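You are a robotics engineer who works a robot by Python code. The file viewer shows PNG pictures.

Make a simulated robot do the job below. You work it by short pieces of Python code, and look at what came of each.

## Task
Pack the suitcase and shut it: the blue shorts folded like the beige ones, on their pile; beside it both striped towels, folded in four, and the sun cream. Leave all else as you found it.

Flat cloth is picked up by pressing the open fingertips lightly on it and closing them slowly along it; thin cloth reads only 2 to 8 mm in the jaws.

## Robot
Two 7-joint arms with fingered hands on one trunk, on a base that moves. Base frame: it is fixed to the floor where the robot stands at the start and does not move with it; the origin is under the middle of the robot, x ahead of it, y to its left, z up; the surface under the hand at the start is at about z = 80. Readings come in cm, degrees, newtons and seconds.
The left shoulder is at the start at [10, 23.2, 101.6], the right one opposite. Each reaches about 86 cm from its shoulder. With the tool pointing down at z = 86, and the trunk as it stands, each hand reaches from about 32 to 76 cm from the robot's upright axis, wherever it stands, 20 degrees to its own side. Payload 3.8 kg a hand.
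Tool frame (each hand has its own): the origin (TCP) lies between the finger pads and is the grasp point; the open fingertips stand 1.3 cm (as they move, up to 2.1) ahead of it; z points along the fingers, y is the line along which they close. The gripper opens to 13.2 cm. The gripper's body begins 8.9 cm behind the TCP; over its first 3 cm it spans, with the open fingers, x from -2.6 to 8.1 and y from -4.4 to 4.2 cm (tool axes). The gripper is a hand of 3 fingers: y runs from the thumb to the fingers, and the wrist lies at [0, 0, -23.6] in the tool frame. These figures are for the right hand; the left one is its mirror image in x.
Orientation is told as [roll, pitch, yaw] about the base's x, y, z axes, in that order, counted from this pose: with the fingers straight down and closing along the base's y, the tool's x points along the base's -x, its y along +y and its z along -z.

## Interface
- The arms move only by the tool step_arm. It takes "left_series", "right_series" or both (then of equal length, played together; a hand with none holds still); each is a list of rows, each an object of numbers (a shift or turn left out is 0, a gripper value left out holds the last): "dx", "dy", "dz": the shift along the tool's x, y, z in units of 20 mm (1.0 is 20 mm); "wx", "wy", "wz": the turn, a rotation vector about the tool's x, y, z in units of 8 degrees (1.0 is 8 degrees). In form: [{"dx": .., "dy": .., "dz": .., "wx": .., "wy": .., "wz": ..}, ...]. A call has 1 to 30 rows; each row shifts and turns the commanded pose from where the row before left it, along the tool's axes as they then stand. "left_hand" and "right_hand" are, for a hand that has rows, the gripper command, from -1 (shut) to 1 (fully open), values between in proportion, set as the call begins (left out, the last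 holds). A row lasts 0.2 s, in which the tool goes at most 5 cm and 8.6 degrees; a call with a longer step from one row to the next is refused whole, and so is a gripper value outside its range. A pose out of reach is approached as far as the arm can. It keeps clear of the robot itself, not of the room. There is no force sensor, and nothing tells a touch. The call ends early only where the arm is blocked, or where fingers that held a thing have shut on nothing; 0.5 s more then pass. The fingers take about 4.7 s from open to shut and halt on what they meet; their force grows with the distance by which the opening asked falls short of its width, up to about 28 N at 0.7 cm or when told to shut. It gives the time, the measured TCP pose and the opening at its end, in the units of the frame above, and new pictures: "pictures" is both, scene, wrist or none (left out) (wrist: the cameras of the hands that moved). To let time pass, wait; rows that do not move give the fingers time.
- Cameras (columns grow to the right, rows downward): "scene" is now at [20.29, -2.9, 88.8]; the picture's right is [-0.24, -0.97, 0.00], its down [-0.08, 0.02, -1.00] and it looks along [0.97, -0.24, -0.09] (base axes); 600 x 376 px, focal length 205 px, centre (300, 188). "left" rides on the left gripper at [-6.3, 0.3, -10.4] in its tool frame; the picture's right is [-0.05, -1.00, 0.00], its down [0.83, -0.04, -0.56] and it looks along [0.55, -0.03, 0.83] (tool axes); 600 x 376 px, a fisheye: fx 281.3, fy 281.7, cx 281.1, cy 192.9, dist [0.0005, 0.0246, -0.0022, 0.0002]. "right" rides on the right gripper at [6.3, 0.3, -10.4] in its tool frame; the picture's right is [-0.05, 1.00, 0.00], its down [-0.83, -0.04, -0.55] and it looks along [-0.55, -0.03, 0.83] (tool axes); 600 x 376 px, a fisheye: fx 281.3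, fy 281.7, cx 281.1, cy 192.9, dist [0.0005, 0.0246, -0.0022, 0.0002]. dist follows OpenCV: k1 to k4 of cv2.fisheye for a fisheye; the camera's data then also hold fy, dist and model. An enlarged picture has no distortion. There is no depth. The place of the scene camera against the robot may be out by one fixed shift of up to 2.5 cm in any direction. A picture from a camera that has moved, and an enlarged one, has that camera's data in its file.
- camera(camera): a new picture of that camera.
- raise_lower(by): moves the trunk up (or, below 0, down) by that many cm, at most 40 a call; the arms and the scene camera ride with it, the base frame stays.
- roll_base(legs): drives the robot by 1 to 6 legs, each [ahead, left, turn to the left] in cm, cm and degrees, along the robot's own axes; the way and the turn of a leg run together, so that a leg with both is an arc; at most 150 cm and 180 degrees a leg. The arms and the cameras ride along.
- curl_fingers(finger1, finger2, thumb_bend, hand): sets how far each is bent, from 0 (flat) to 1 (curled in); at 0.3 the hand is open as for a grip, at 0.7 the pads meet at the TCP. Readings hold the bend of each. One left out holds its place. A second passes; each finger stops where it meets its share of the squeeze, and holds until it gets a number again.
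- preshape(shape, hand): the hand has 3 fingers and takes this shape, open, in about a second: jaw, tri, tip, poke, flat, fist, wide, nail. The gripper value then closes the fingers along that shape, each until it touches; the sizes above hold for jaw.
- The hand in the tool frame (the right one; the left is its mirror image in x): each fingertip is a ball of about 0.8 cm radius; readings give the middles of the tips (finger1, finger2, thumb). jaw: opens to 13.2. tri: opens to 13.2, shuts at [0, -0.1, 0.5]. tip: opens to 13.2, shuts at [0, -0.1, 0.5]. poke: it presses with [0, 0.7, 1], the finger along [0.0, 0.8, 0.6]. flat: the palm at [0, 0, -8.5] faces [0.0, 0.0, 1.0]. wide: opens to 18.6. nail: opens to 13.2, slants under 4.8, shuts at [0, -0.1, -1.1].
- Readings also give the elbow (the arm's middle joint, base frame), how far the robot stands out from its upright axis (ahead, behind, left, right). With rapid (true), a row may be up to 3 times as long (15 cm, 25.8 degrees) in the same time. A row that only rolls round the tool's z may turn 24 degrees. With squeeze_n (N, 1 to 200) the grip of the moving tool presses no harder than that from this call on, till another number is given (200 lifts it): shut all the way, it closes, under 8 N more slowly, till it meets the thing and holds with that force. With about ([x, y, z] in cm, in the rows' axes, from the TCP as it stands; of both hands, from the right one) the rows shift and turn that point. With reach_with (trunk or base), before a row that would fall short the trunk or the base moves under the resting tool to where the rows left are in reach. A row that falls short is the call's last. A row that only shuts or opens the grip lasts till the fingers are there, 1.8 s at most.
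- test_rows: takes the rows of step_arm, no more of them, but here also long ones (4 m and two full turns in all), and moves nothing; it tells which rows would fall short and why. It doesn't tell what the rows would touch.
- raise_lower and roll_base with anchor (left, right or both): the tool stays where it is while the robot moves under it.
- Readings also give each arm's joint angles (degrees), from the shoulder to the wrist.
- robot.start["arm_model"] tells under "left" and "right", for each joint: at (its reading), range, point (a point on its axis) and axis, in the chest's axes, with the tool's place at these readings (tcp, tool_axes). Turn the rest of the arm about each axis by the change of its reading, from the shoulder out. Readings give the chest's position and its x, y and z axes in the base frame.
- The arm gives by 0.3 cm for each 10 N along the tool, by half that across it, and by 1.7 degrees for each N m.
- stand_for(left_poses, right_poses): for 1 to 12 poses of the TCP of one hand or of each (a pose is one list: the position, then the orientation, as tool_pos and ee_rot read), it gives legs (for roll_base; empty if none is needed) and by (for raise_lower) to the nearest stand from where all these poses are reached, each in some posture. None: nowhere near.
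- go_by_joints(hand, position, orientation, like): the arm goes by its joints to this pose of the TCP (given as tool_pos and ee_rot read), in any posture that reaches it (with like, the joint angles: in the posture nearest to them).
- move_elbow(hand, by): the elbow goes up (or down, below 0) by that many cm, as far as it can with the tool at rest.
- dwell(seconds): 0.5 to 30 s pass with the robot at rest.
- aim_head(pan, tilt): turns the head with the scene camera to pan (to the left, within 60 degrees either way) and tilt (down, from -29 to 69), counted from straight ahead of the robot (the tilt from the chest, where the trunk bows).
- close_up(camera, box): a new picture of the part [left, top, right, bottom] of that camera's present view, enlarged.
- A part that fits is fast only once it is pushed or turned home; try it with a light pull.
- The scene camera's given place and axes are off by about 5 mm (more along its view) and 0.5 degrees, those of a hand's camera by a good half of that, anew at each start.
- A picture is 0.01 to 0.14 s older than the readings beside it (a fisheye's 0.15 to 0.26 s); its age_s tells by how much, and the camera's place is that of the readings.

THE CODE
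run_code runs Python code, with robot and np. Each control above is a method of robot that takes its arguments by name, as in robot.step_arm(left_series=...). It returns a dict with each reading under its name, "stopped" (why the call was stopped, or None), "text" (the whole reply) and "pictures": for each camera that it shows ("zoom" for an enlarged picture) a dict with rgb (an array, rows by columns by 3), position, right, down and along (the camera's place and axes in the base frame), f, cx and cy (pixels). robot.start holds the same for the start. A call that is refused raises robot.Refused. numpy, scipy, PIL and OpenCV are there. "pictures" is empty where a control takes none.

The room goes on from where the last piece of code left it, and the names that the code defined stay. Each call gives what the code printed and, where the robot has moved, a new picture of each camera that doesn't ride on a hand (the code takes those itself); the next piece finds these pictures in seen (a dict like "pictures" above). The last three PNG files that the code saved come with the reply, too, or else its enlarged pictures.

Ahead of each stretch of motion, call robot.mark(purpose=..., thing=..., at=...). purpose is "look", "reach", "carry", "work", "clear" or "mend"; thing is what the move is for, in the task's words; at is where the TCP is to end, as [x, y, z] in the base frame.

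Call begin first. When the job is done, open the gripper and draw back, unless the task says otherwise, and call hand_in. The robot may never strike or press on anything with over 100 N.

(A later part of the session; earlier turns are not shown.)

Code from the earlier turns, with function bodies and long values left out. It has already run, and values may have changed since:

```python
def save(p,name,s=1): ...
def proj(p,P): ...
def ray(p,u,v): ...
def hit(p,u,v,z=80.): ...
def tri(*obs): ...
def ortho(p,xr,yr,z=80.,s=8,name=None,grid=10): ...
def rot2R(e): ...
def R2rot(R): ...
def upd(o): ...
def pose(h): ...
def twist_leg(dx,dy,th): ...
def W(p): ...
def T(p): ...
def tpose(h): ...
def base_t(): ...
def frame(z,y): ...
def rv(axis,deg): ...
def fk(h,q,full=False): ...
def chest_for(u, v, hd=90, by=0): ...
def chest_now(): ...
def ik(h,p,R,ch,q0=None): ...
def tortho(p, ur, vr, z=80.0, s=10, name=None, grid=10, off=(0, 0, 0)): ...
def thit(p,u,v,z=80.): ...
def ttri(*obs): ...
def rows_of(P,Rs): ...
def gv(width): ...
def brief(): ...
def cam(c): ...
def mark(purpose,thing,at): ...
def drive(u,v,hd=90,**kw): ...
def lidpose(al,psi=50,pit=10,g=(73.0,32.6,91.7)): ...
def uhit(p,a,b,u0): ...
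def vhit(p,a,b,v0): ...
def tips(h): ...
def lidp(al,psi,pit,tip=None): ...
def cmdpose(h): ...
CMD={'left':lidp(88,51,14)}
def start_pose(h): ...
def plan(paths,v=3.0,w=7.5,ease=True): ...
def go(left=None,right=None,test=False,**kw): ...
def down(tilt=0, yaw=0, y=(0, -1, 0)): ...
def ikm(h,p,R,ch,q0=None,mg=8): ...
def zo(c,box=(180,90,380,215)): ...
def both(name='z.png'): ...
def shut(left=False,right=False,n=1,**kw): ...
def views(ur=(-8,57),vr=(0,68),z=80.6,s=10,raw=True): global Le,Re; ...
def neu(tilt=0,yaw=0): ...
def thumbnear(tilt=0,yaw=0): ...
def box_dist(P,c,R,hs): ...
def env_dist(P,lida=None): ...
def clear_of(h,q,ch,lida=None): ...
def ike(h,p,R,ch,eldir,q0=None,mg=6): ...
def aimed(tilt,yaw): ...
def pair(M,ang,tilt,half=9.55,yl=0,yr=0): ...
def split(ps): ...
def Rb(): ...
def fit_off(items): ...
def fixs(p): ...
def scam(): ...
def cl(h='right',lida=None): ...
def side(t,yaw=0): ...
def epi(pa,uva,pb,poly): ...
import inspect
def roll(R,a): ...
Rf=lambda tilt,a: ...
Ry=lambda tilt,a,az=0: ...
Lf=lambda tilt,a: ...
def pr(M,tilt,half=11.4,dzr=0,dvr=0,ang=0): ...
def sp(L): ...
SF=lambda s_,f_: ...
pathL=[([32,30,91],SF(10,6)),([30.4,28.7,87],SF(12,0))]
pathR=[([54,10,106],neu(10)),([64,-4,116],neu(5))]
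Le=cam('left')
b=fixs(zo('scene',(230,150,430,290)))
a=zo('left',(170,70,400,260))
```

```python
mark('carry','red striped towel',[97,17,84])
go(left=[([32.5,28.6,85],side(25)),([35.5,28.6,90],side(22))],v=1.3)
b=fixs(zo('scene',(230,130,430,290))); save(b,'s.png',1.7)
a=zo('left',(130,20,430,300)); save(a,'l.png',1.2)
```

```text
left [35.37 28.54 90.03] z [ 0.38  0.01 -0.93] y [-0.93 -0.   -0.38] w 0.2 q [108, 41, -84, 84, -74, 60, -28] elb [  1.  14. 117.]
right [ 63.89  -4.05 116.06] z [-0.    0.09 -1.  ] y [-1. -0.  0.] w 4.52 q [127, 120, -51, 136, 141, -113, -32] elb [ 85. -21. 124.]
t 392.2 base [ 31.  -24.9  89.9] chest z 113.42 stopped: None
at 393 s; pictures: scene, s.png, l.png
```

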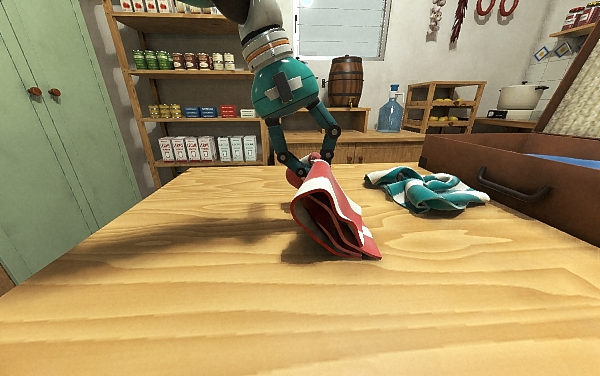

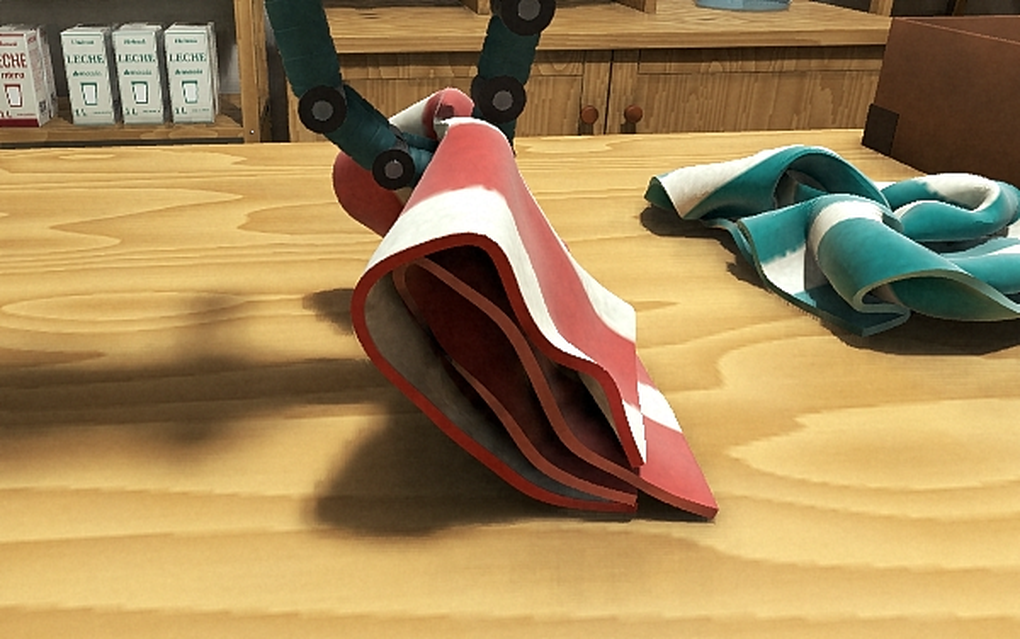

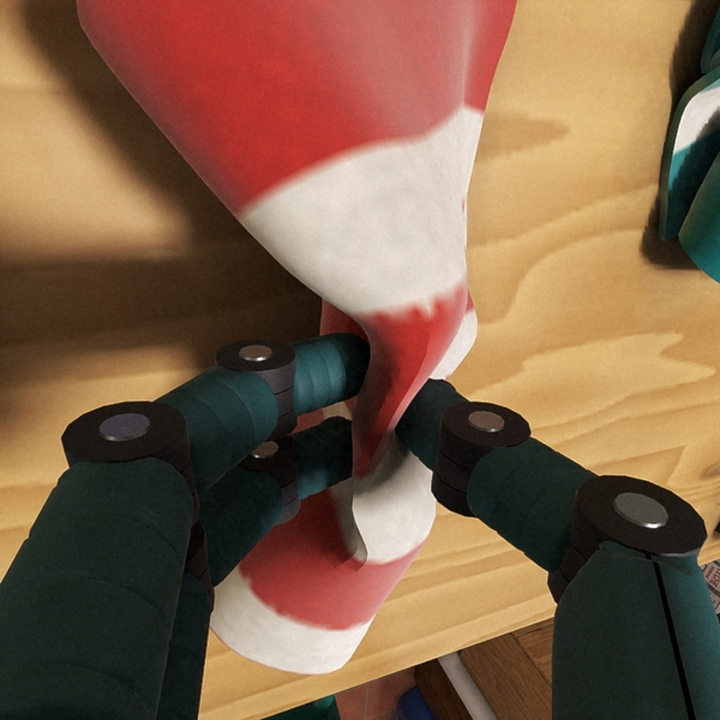

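```python
go(left=[([38.5,28,96],side(22)),([44,23,104],side(24)),([50,18,109],side(26))],v=2)
upd(robot.aim_head(pan=-30,tilt=12))
ps=scam(); save(ps,'s.png',1.7); Le=cam('left'); save(Le,'l.png',1.5)
```

```text
left [ 49.8   17.92 109.07] z [ 0.44 -0.   -0.9 ] y [-0.9  -0.   -0.44] w 0.2 q [129, 29, -76, 83, -66, 68, -7] elb [ 10.  12. 127.]
right [ 63.87  -4.05 116.06] z [-0.    0.09 -1.  ] y [-1. -0.  0.] w 4.52 q [127, 120, -52, 136, 141, -113, -33] elb [ 85. -21. 125.]
t 396.0 base [ 31.  -24.9  89.9] chest z 113.54 stopped: None
at 398 s; pictures: scene, s.png, l.png
```

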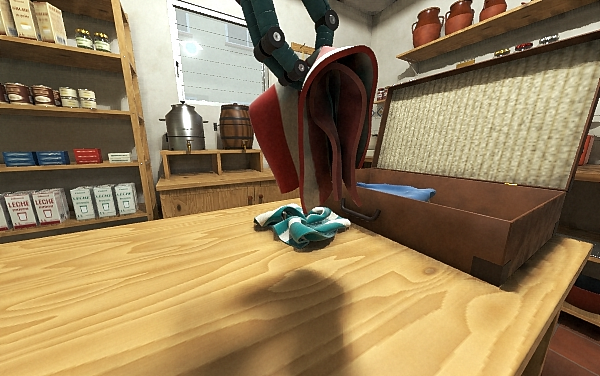

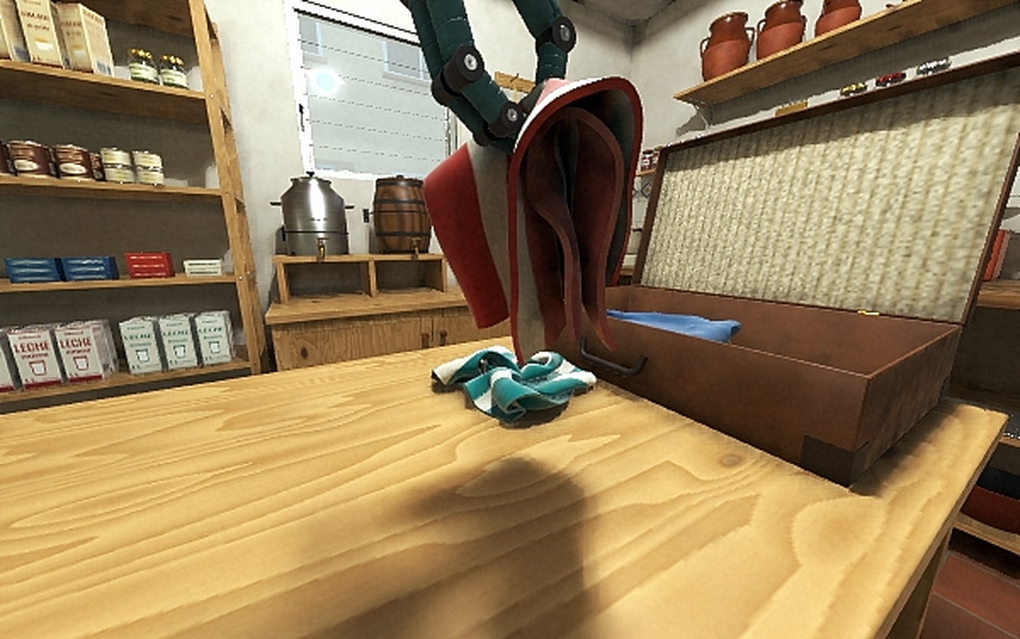

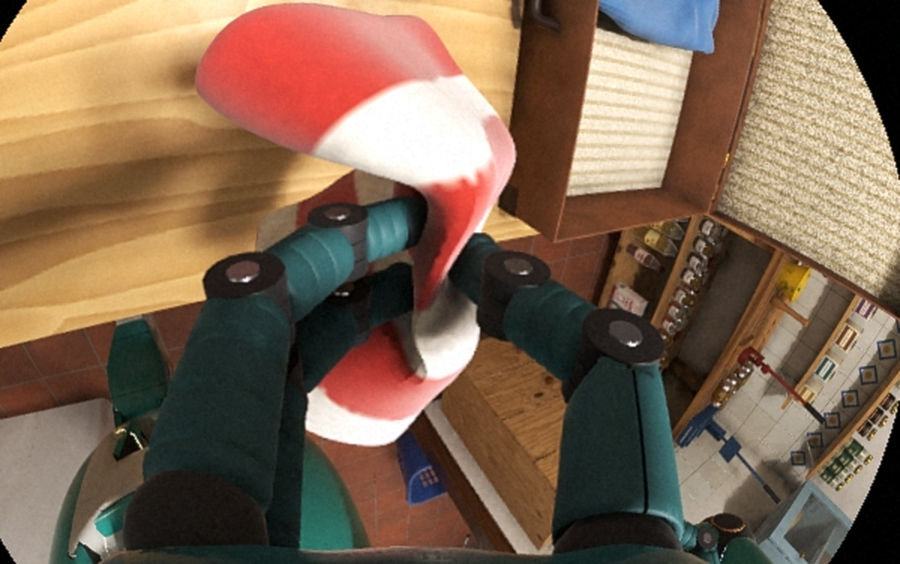

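```python
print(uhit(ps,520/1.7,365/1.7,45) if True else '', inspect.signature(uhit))
go(left=[([52,17.5,113],side(0))],v=1.2,w=4)
drive(74,-25.2,90); CMD.clear(); brief()
upd(robot.aim_head(pan=-35,tilt=22))
ps=scam(); save(ps,'s.png',1.7); Le=cam('left'); save(Le,'l.png',1.5); Re=cam('right'); save(Re,'r.png',1.5)
```

```text
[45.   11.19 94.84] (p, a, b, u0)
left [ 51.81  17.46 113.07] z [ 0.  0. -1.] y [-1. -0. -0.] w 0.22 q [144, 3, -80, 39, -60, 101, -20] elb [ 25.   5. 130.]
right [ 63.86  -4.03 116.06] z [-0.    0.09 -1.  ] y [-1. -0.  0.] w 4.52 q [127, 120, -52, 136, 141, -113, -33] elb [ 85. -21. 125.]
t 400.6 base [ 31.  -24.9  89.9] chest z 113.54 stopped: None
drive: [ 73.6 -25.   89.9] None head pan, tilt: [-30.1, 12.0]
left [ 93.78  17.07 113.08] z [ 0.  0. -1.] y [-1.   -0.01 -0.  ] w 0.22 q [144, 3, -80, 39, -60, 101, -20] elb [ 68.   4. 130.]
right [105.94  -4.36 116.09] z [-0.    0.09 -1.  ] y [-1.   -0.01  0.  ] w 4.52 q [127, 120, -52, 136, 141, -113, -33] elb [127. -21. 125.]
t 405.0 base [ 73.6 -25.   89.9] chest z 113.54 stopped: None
at 407 s; pictures: scene, s.png, l.png, r.png
```

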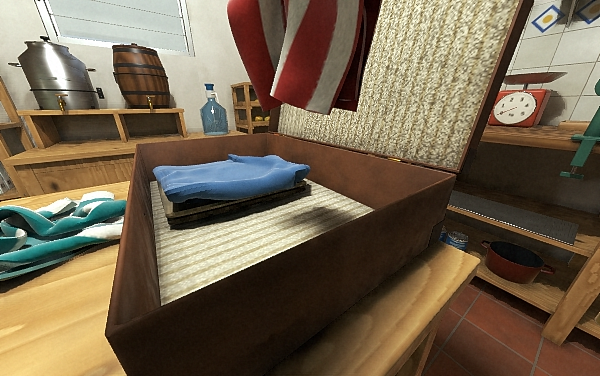

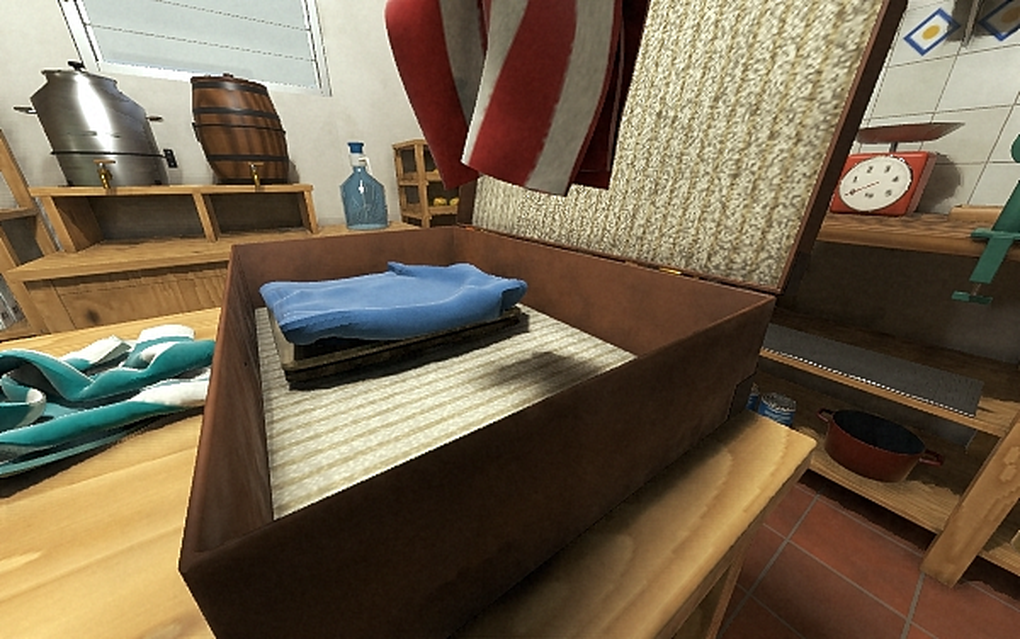

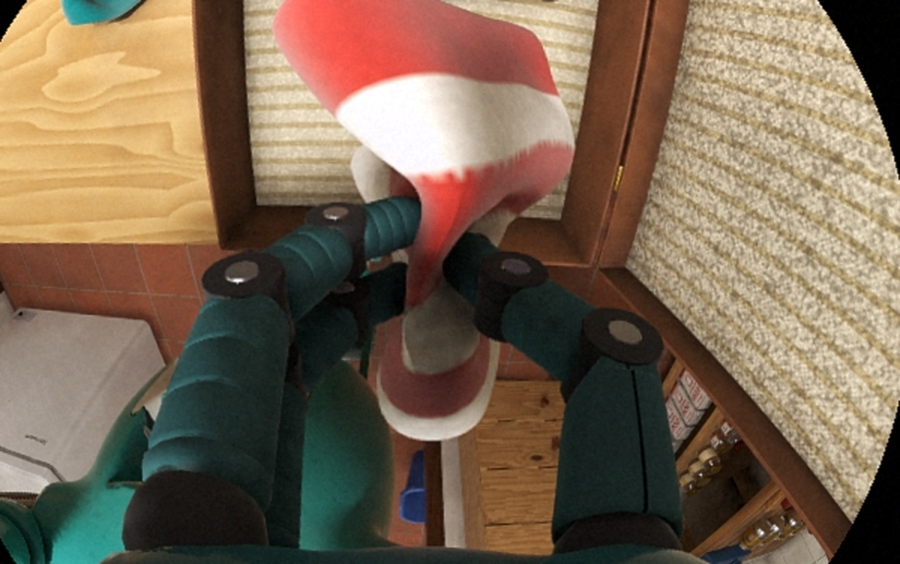

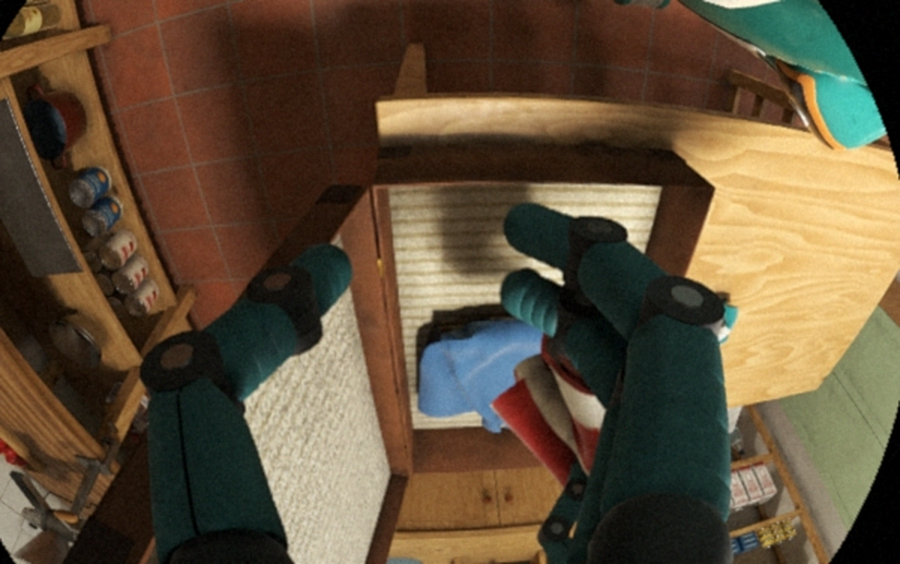

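```python
b=fixs(zo('scene',(215,0,395,125))); save(b,'s.png',1.7)
a=zo('right',(300,200,440,340)); save(a,'r.png',1.2)
Le=cam('left'); tortho(Le,(70,116),(0,36),z=80.7,s=18,name='o.png',grid=5)
```

```text
at 407 s; pictures: s.png, r.png, o.png
```

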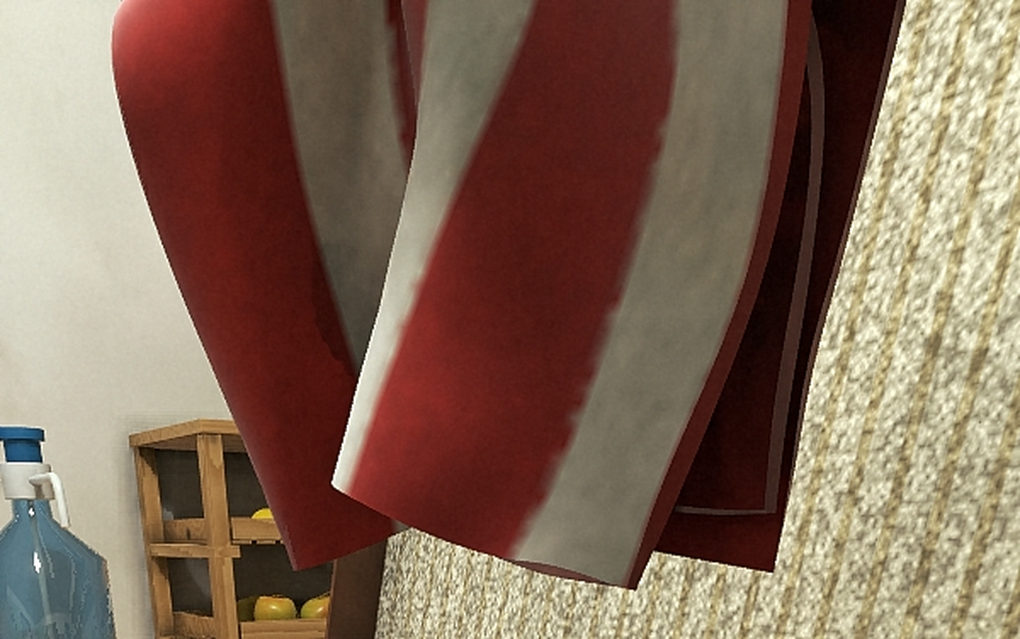

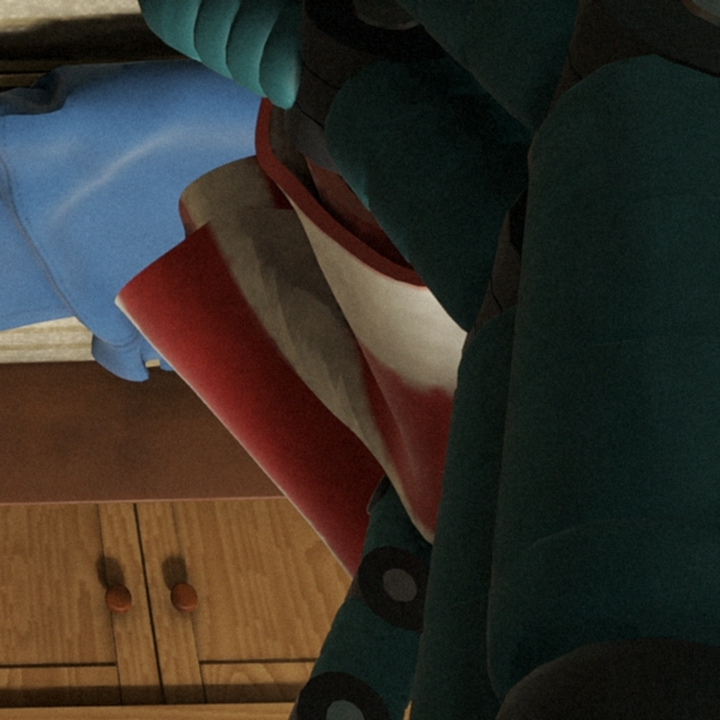

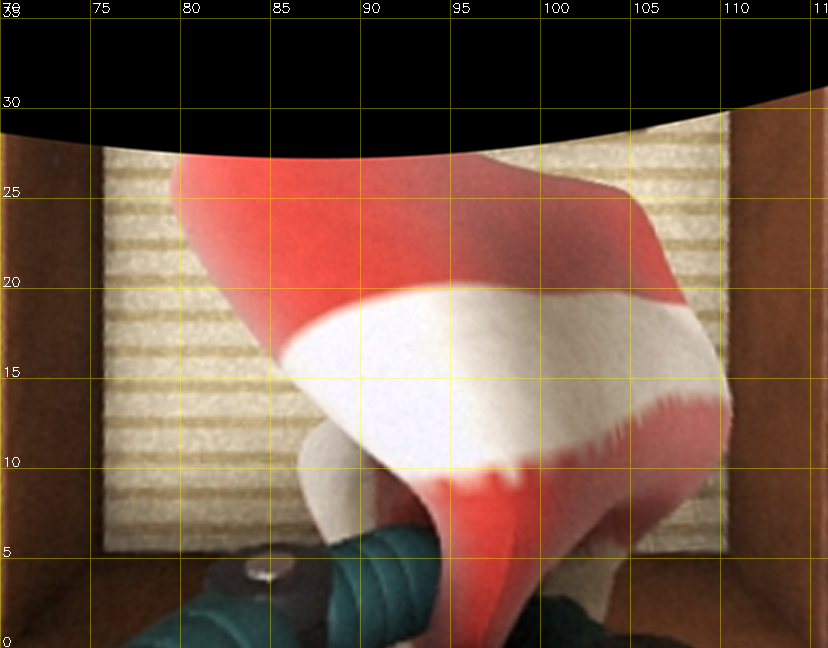

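```python
pathL=[([100,17,103],side(15)),([102,17,96],side(20)),([97,17,92.5],side(25)),([91.5,17,89],side(30))]
r=go(left=pathL+[([86,17,86.5],side(20)),([81.4,17,84.7],side(0))],test=True,v=2)
if 'every row is in reach' in r['text']:
    mark('carry','red striped towel',[81.4,17,84.7])
    go(left=pathL,v=[2.5,2,1.6,1.6])
    b=fixs(zo('scene',(130,80,430,290))); save(b,'s.png',1.7)
    Le=cam('left'); save(Le,'l.png',1.5); a=zo('right',(230,100,470,300)); save(a,'r.png',1.2)
```

```text
23 rows; every row is in reach
left fingertips at the last pose, as now bent (base frame): [[118.7, -35.1, 84.1], [118.6, -37.5, 84.2], [120.7, -36.4, 84.3]]
left [91.54 16.97 89.  ] z [ 0.5   0.   -0.87] y [-0.87 -0.   -0.5 ] w 0.23 q [114, 27, -91, 93, -84, 43, -1] elb [ 51.  14. 118.]
right [105.99  -4.37 116.06] z [-0.    0.09 -1.  ] y [-1.   -0.01  0.  ] w 4.52 q [127, 120, -52, 136, 141, -113, -33] elb [127. -21. 125.]
t 411.3 base [ 73.6 -25.   89.9] chest z 113.62 stopped: None
at 411 s; pictures: scene, s.png, l.png, r.png
```

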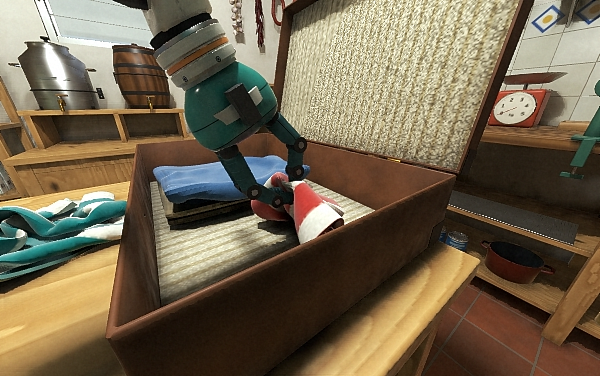

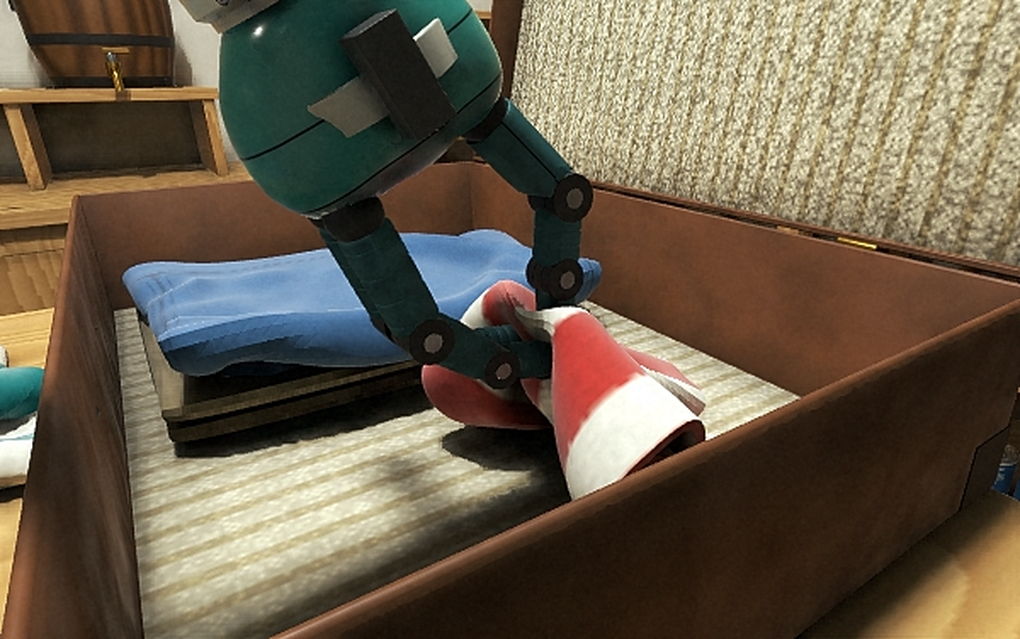

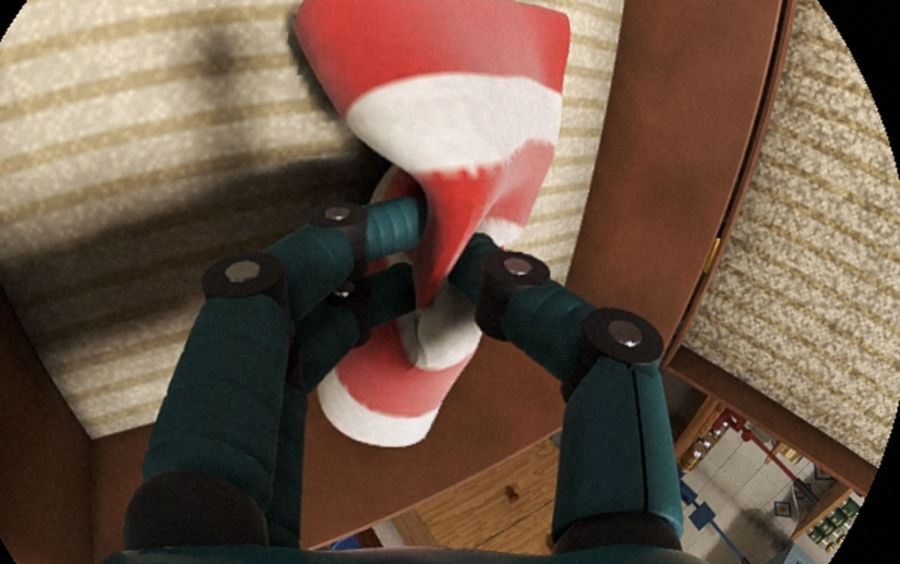

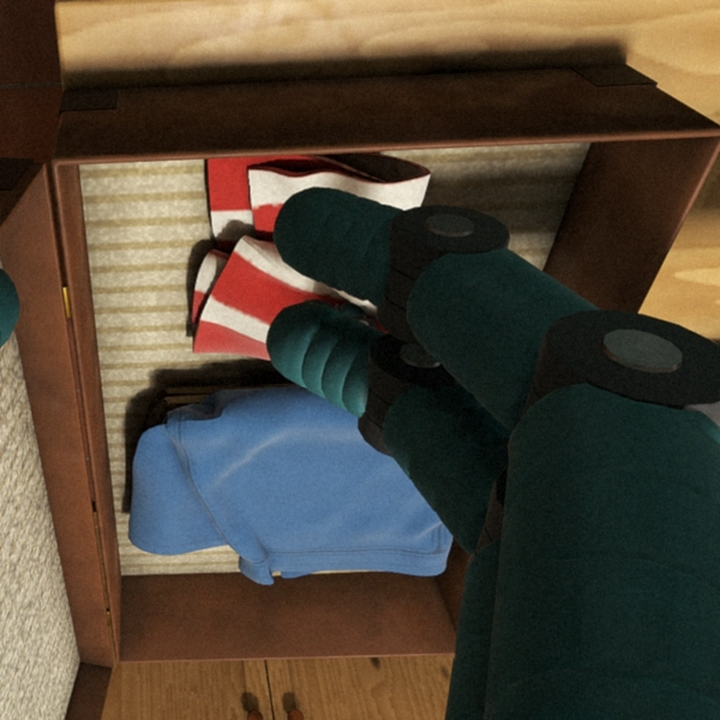

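```python
go(left=[([88.5,17.3,85.5],side(32)),([84.5,17.3,84.2],side(18)),([81.6,17.3,84.2],side(0))],v=1.3,w=4)
b=fixs(zo('scene',(100,110,400,320))); save(b,'s.png',1.7)
Le=cam('left'); save(Le,'l.png',1.5); a=zo('right',(260,100,470,260)); save(a,'r.png',1.2)
```

```text
left [81.62 17.26 84.24] z [ 0. -0. -1.] y [-1. -0. -0.] w 0.23 q [118, 22, -99, 89, -78, 66, -3] elb [ 54.  13. 119.]
right [106.    -4.37 116.05] z [-0.    0.09 -1.  ] y [-1.   -0.01  0.  ] w 4.52 q [127, 120, -52, 136, 141, -113, -33] elb [127. -21. 125.]
t 414.2 base [ 73.6 -25.   89.9] chest z 113.62 stopped: None
at 414 s; pictures: scene, s.png, l.png, r.png
```

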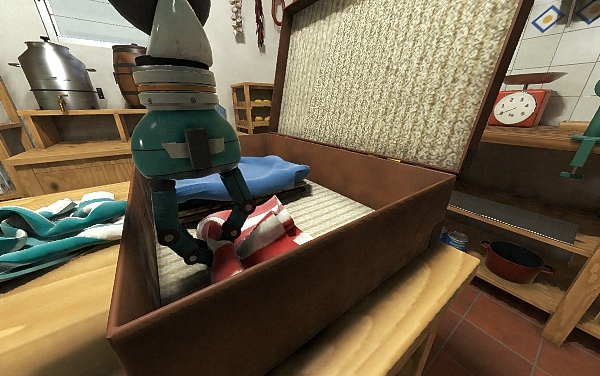

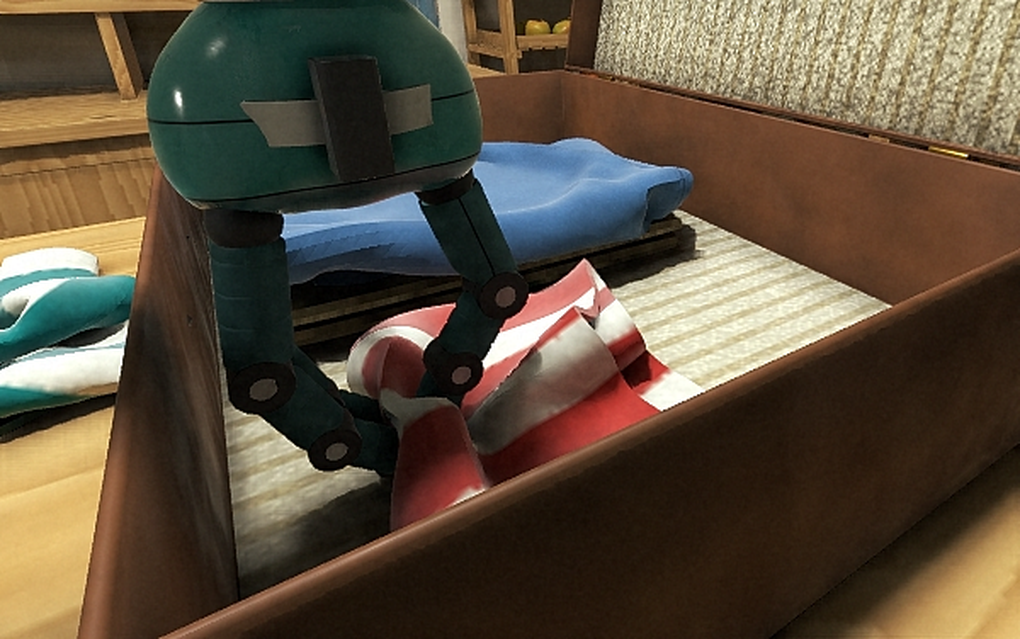

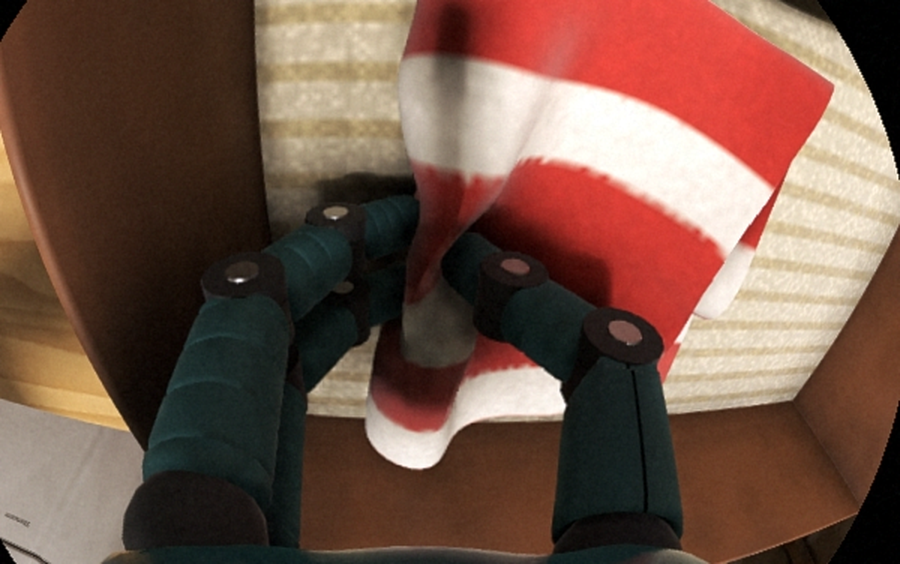

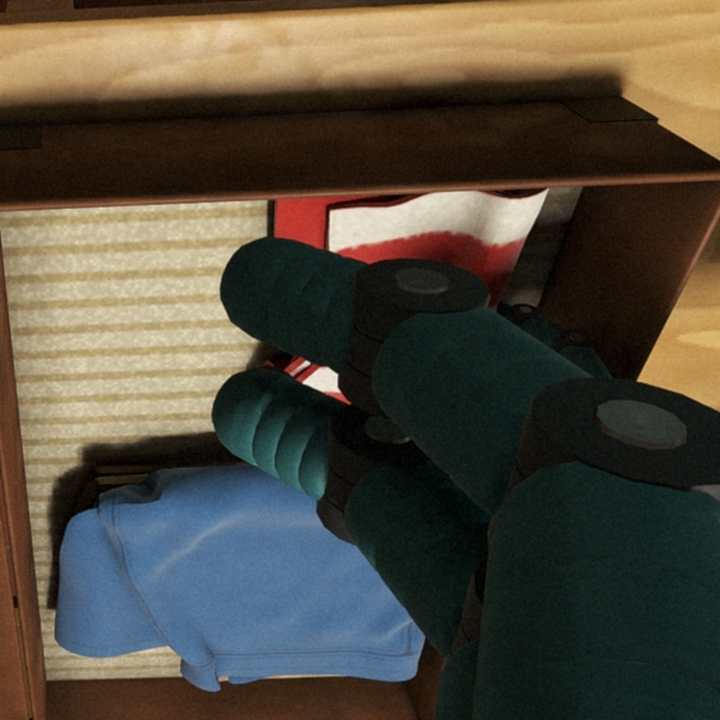

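```python
mark('clear','red striped towel',[85,17,99])
go(left=[([82.2,17.3,84.8],side(0))],lg=gv(3.2),v=0.15,quiet=True)
go(left=[([82.3,17.3,89],side(0)),([85,17,99],SF(5,8))],v=[1.3,2.5])
b=fixs(zo('scene',(100,110,400,320))); save(b,'s.png',1.7)
Le=cam('left'); save(Le,'l.png',1.5); tortho(Le,(72,112),(2,34),z=82,s=22,name='o.png',grid=5)
```

```text
left [84.98 16.93 99.02] z [ 0.09  0.14 -0.99] y [-1.    0.01 -0.08] w 3.17 q [133, 27, -91, 93, -73, 71, 1] elb [ 54.  11. 128.]
right [105.99  -4.37 116.05] z [-0.    0.09 -1.  ] y [-1.   -0.01  0.  ] w 4.52 q [127, 120, -52, 136, 141, -113, -33] elb [127. -21. 125.]
t 418.8 base [ 73.6 -25.   89.9] chest z 113.59 stopped: None
at 419 s; pictures: scene, s.png, l.png, o.png
```

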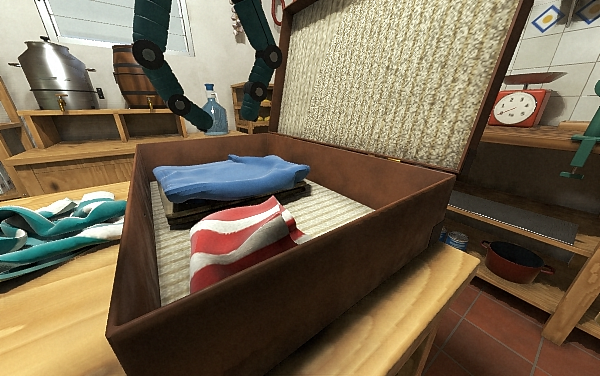

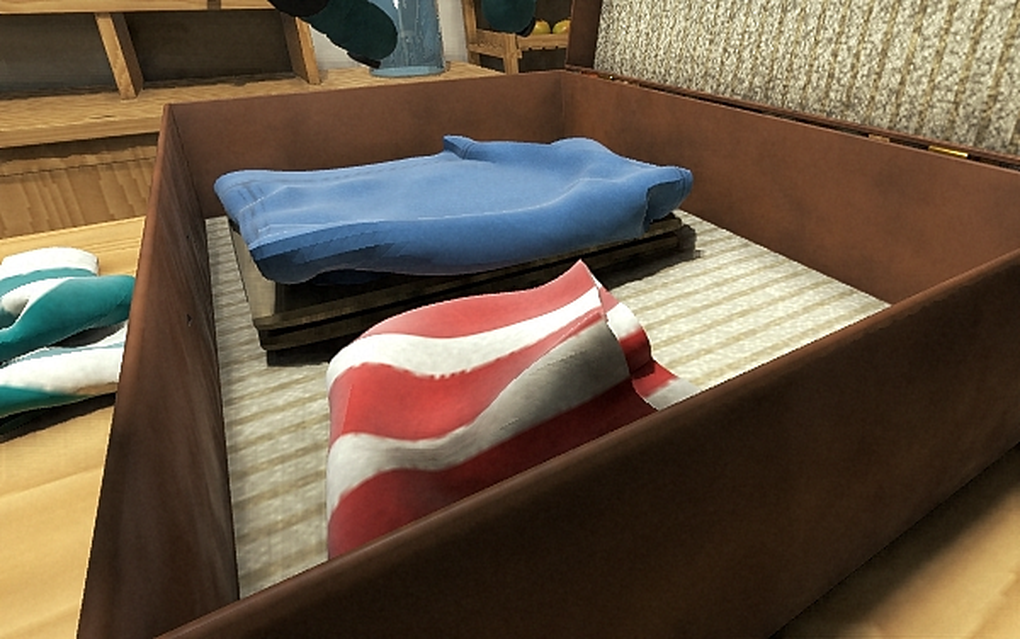

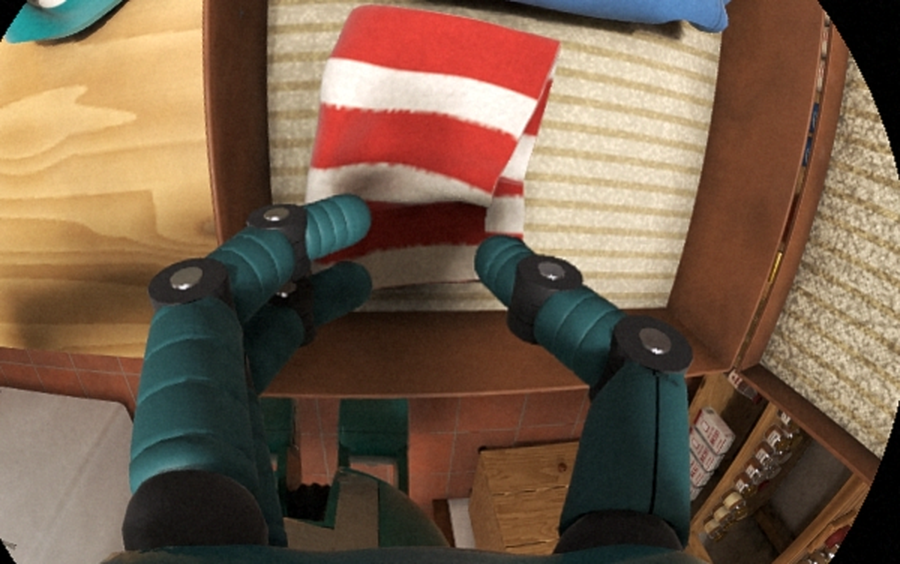

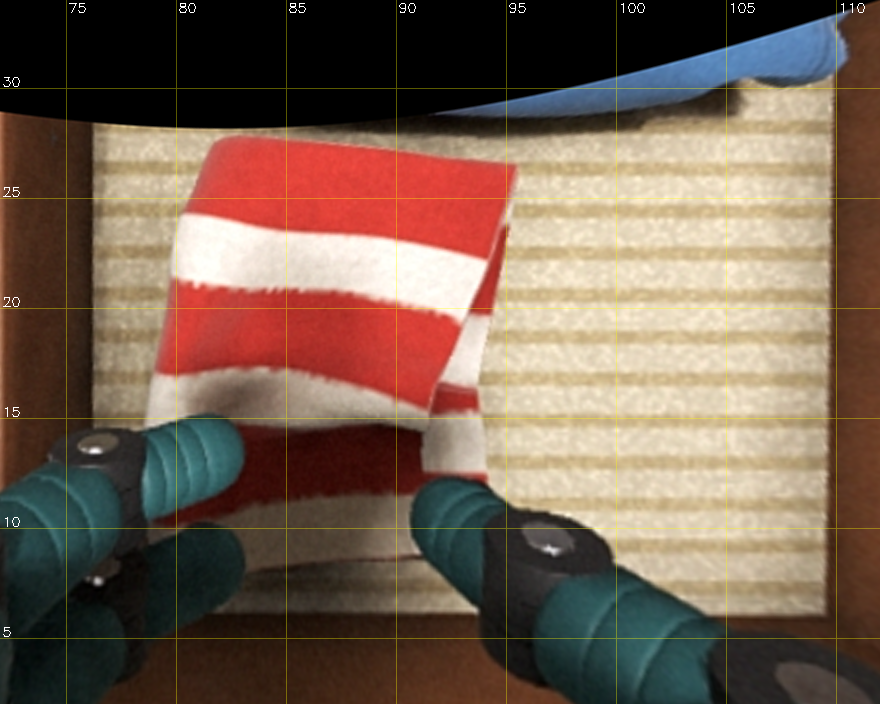

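```python
b=fixs(zo('scene',(230,185,320,255))); save(b,'s.png',1.7)
a=zo('left',(270,10,390,190)); save(a,'l.png',1.4)
c=zo('right',(300,130,420,230)); save(c,'r.png',1.2)
```

```text
at 419 s; pictures: s.png, l.png, r.png
```

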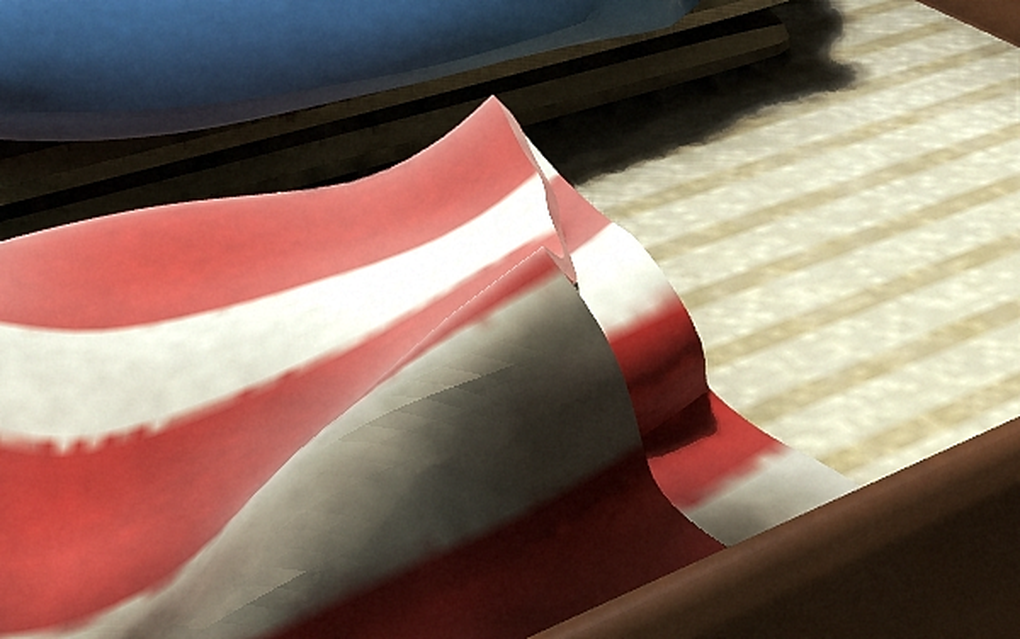

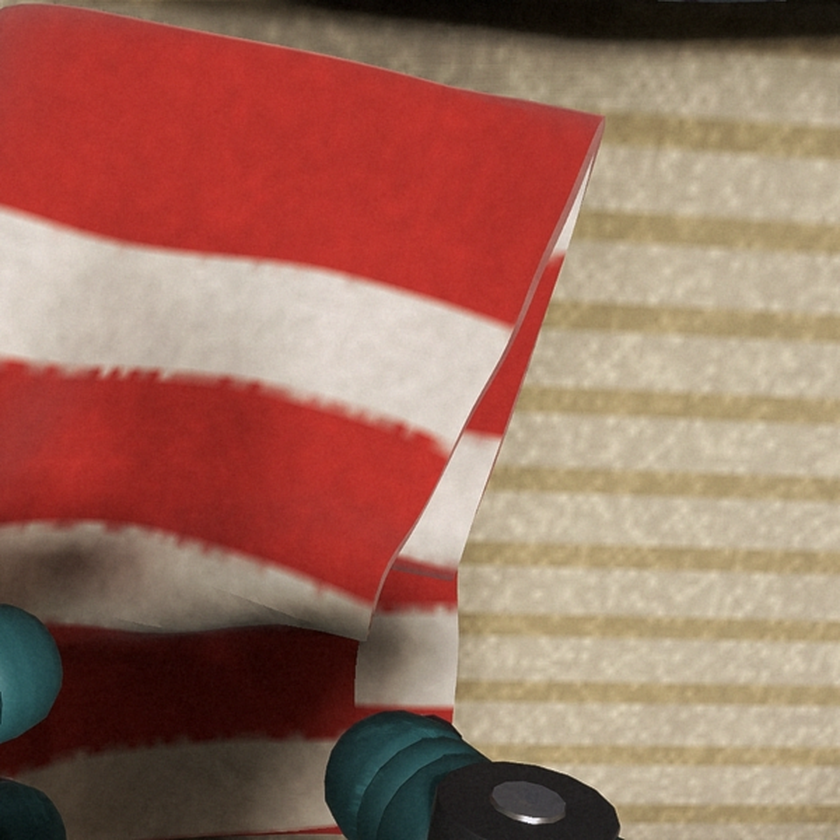

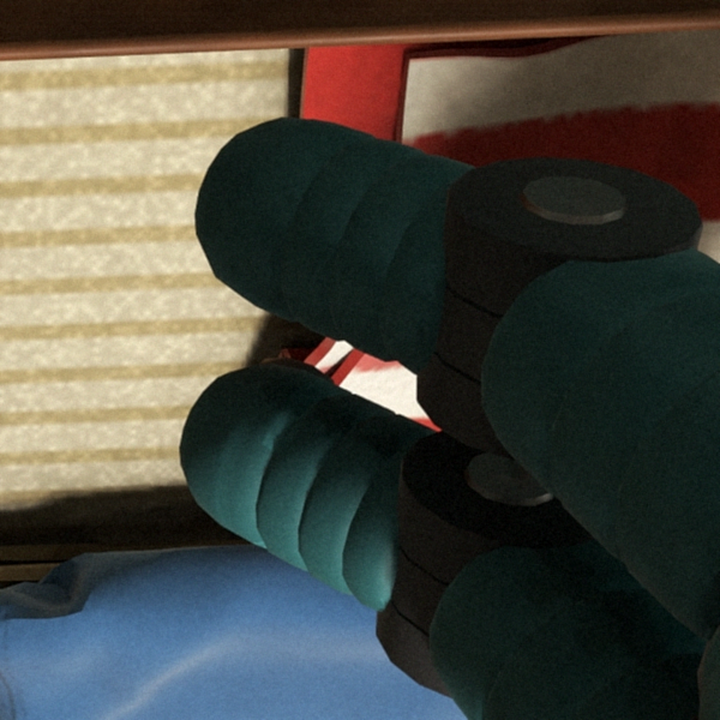

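```python
for n,s_,l_ in [('far corner',(493,98),(603,118)),('top w/r',(540,176),(513,328)),('top r/w 2',(566,272),(374,608)),('2nd r/w',(612,224),(500,437)),('2nd crest',(676,293),(460,568)),('2nd foot',(785,447),(457,607)),('2nd w/r far',(560,177),(565,256))]:
    print(n,ttri((b,s_[0]/1.7,s_[1]/1.7),(a,l_[0]/1.4,l_[1]/1.4)))
```

```text
far corner (array([94.68, 26.31, 83.4 ]), [0.29, 0.29])
top w/r (array([93.38, 22.17, 83.63]), [0.23, 0.23])
top r/w 2 (array([90.42, 16.08, 85.37]), [0.21, 0.21])
2nd r/w (array([93.5 , 19.83, 83.61]), [0.22, 0.22])
2nd crest (array([92.88, 16.79, 83.87]), [0.24, 0.24])
2nd foot (array([93.91, 15.23, 81.35]), [0.2, 0.2])
2nd w/r far (array([94.72, 23.74, 82.6 ]), [0.26, 0.26])
at 419 s; pictures: none, as the robot has not moved
```

```python
mark('mend','red striped towel',[92.5,24,83.3])
drive(53,-24.6,90); CMD.clear(); brief()
Rp=SF(-18,4)
pathR=[([86,10,108],SF(-8,8)),([91,22,96],SF(-15,5)),([93,24,88],Rp)]
r=go(right=pathR,test=True,v=3.5)
for p,R in pathR:
    q,e=ikm('right',np.array(p,float),R,chest_now()); print(q.round(),e)
upd(robot.aim_head(pan=-30,tilt=22))
Le=cam('left'); save(Le,'l.png',1.5)
```

```text
drive: [ 52.9 -24.7  89.9] None head pan, tilt: [-35.1, 22.1]
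left [64.72 17.38 99.04] z [ 0.09  0.14 -0.99] y [-1.    0.01 -0.08] w 3.17 q [133, 27, -91, 93, -73, 71, 1] elb [ 33.  11. 128.]
right [ 85.69  -4.04 116.05] z [-0.    0.09 -1.  ] y [-1.   -0.01  0.  ] w 4.52 q [127, 120, -52, 136, 141, -113, -33] elb [107. -21. 125.]
t 421.3 base [ 52.9 -24.7  89.9] chest z 113.59 stopped: None
14 rows; every row is in reach
right fingertips at the last pose, as now bent (base frame): [[128.2, -31.2, 88.4], [128.4, -28.8, 88.6], [134.3, -30.4, 86.6]]
[102. 114. -58. 128. 120. -87. -48.] 0.0006850229543432935
[ 86.  99. -67. 101. 114. -74. -69.] 0.0004402034725129201
[ 79.  93. -72.  92. 116. -66. -79.] 0.000394898532524438
at 422 s; pictures: scene, l.png
```

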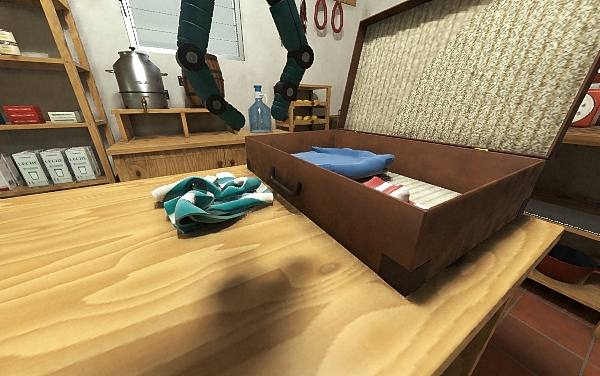

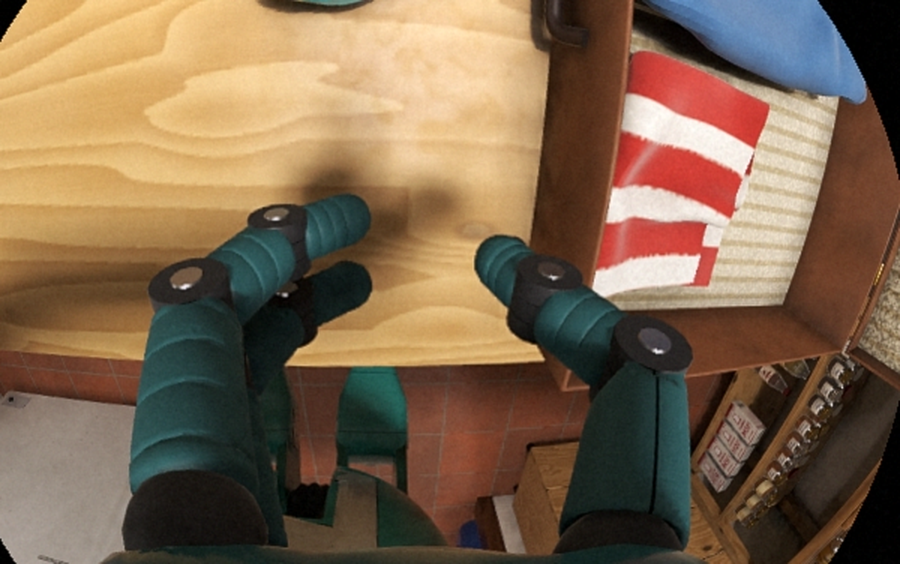

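```python
for p,R in pathR+[([92.5,27,83.5],Rp)]:
    q,e=ikm('right',np.array(p,float),R,chest_now()); print(clear_of('right',q,chest_now()))
pathR=[([87,10,107],SF(-8,8)),([93,22,94],SF(-16,5))]
pathL=[([60,25,103],neu(14)),([56,33,106],neu(22))]
r=go(left=pathL,right=pathR,test=True,v=3.5)
if 'every row is in reach' in r['text']:
    go(left=pathL,right=pathR,v=3.5,rg=gv(4.5),lg=gv(4.5)); print(cl())
    Re=cam('right'); save(Re,'r.png',1.7); Le=cam('left'); save(Le,'l.png',1.7)
```

```text
({'lid': 16.6, 'wall': 23.7, 'table': 32.8}, array([107., -17., 125.]))
({'lid': 8.6, 'wall': 15.5, 'table': 21.8}, array([106.,  -8., 121.]))
({'lid': 6.3, 'wall': 10.7, 'table': 13.6}, array([106.,  -6., 118.]))
({'lid': 6.1, 'wall': 9.4, 'table': 9.1}, array([105.,  -3., 115.]))
12 rows; every row is in reach
left fingertips at the last pose, as now bent (base frame): [[93.1, -16.8, 106.0], [93.0, -19.0, 105.1], [97.9, -18.3, 105.7]]
right fingertips at the last pose, as now bent (base frame): [[128.1, -33.3, 94.3], [128.3, -30.9, 94.5], [134.3, -32.4, 92.8]]
left [ 55.98  33.02 106.01] z [-0.    0.38 -0.93] y [-1. -0.  0.] w 4.52 q [134, 35, -94, 79, -82, 76, -18] elb [ 29.  11. 130.]
right [92.97 22.03 93.95] z [-0.28  0.08 -0.96] y [-0.96 -0.02  0.27] w 4.52 q [93, 100, -80, 99, 117, -70, -75] elb [106.  -9. 122.]
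t 425.2 base [ 52.9 -24.6  89.9] chest z 113.59 stopped: None
({'lid': 7.9, 'wall': 13.7, 'table': 19.7}, array([106.,  -9., 122.]))
at 425 s; pictures: scene, r.png, l.png
```

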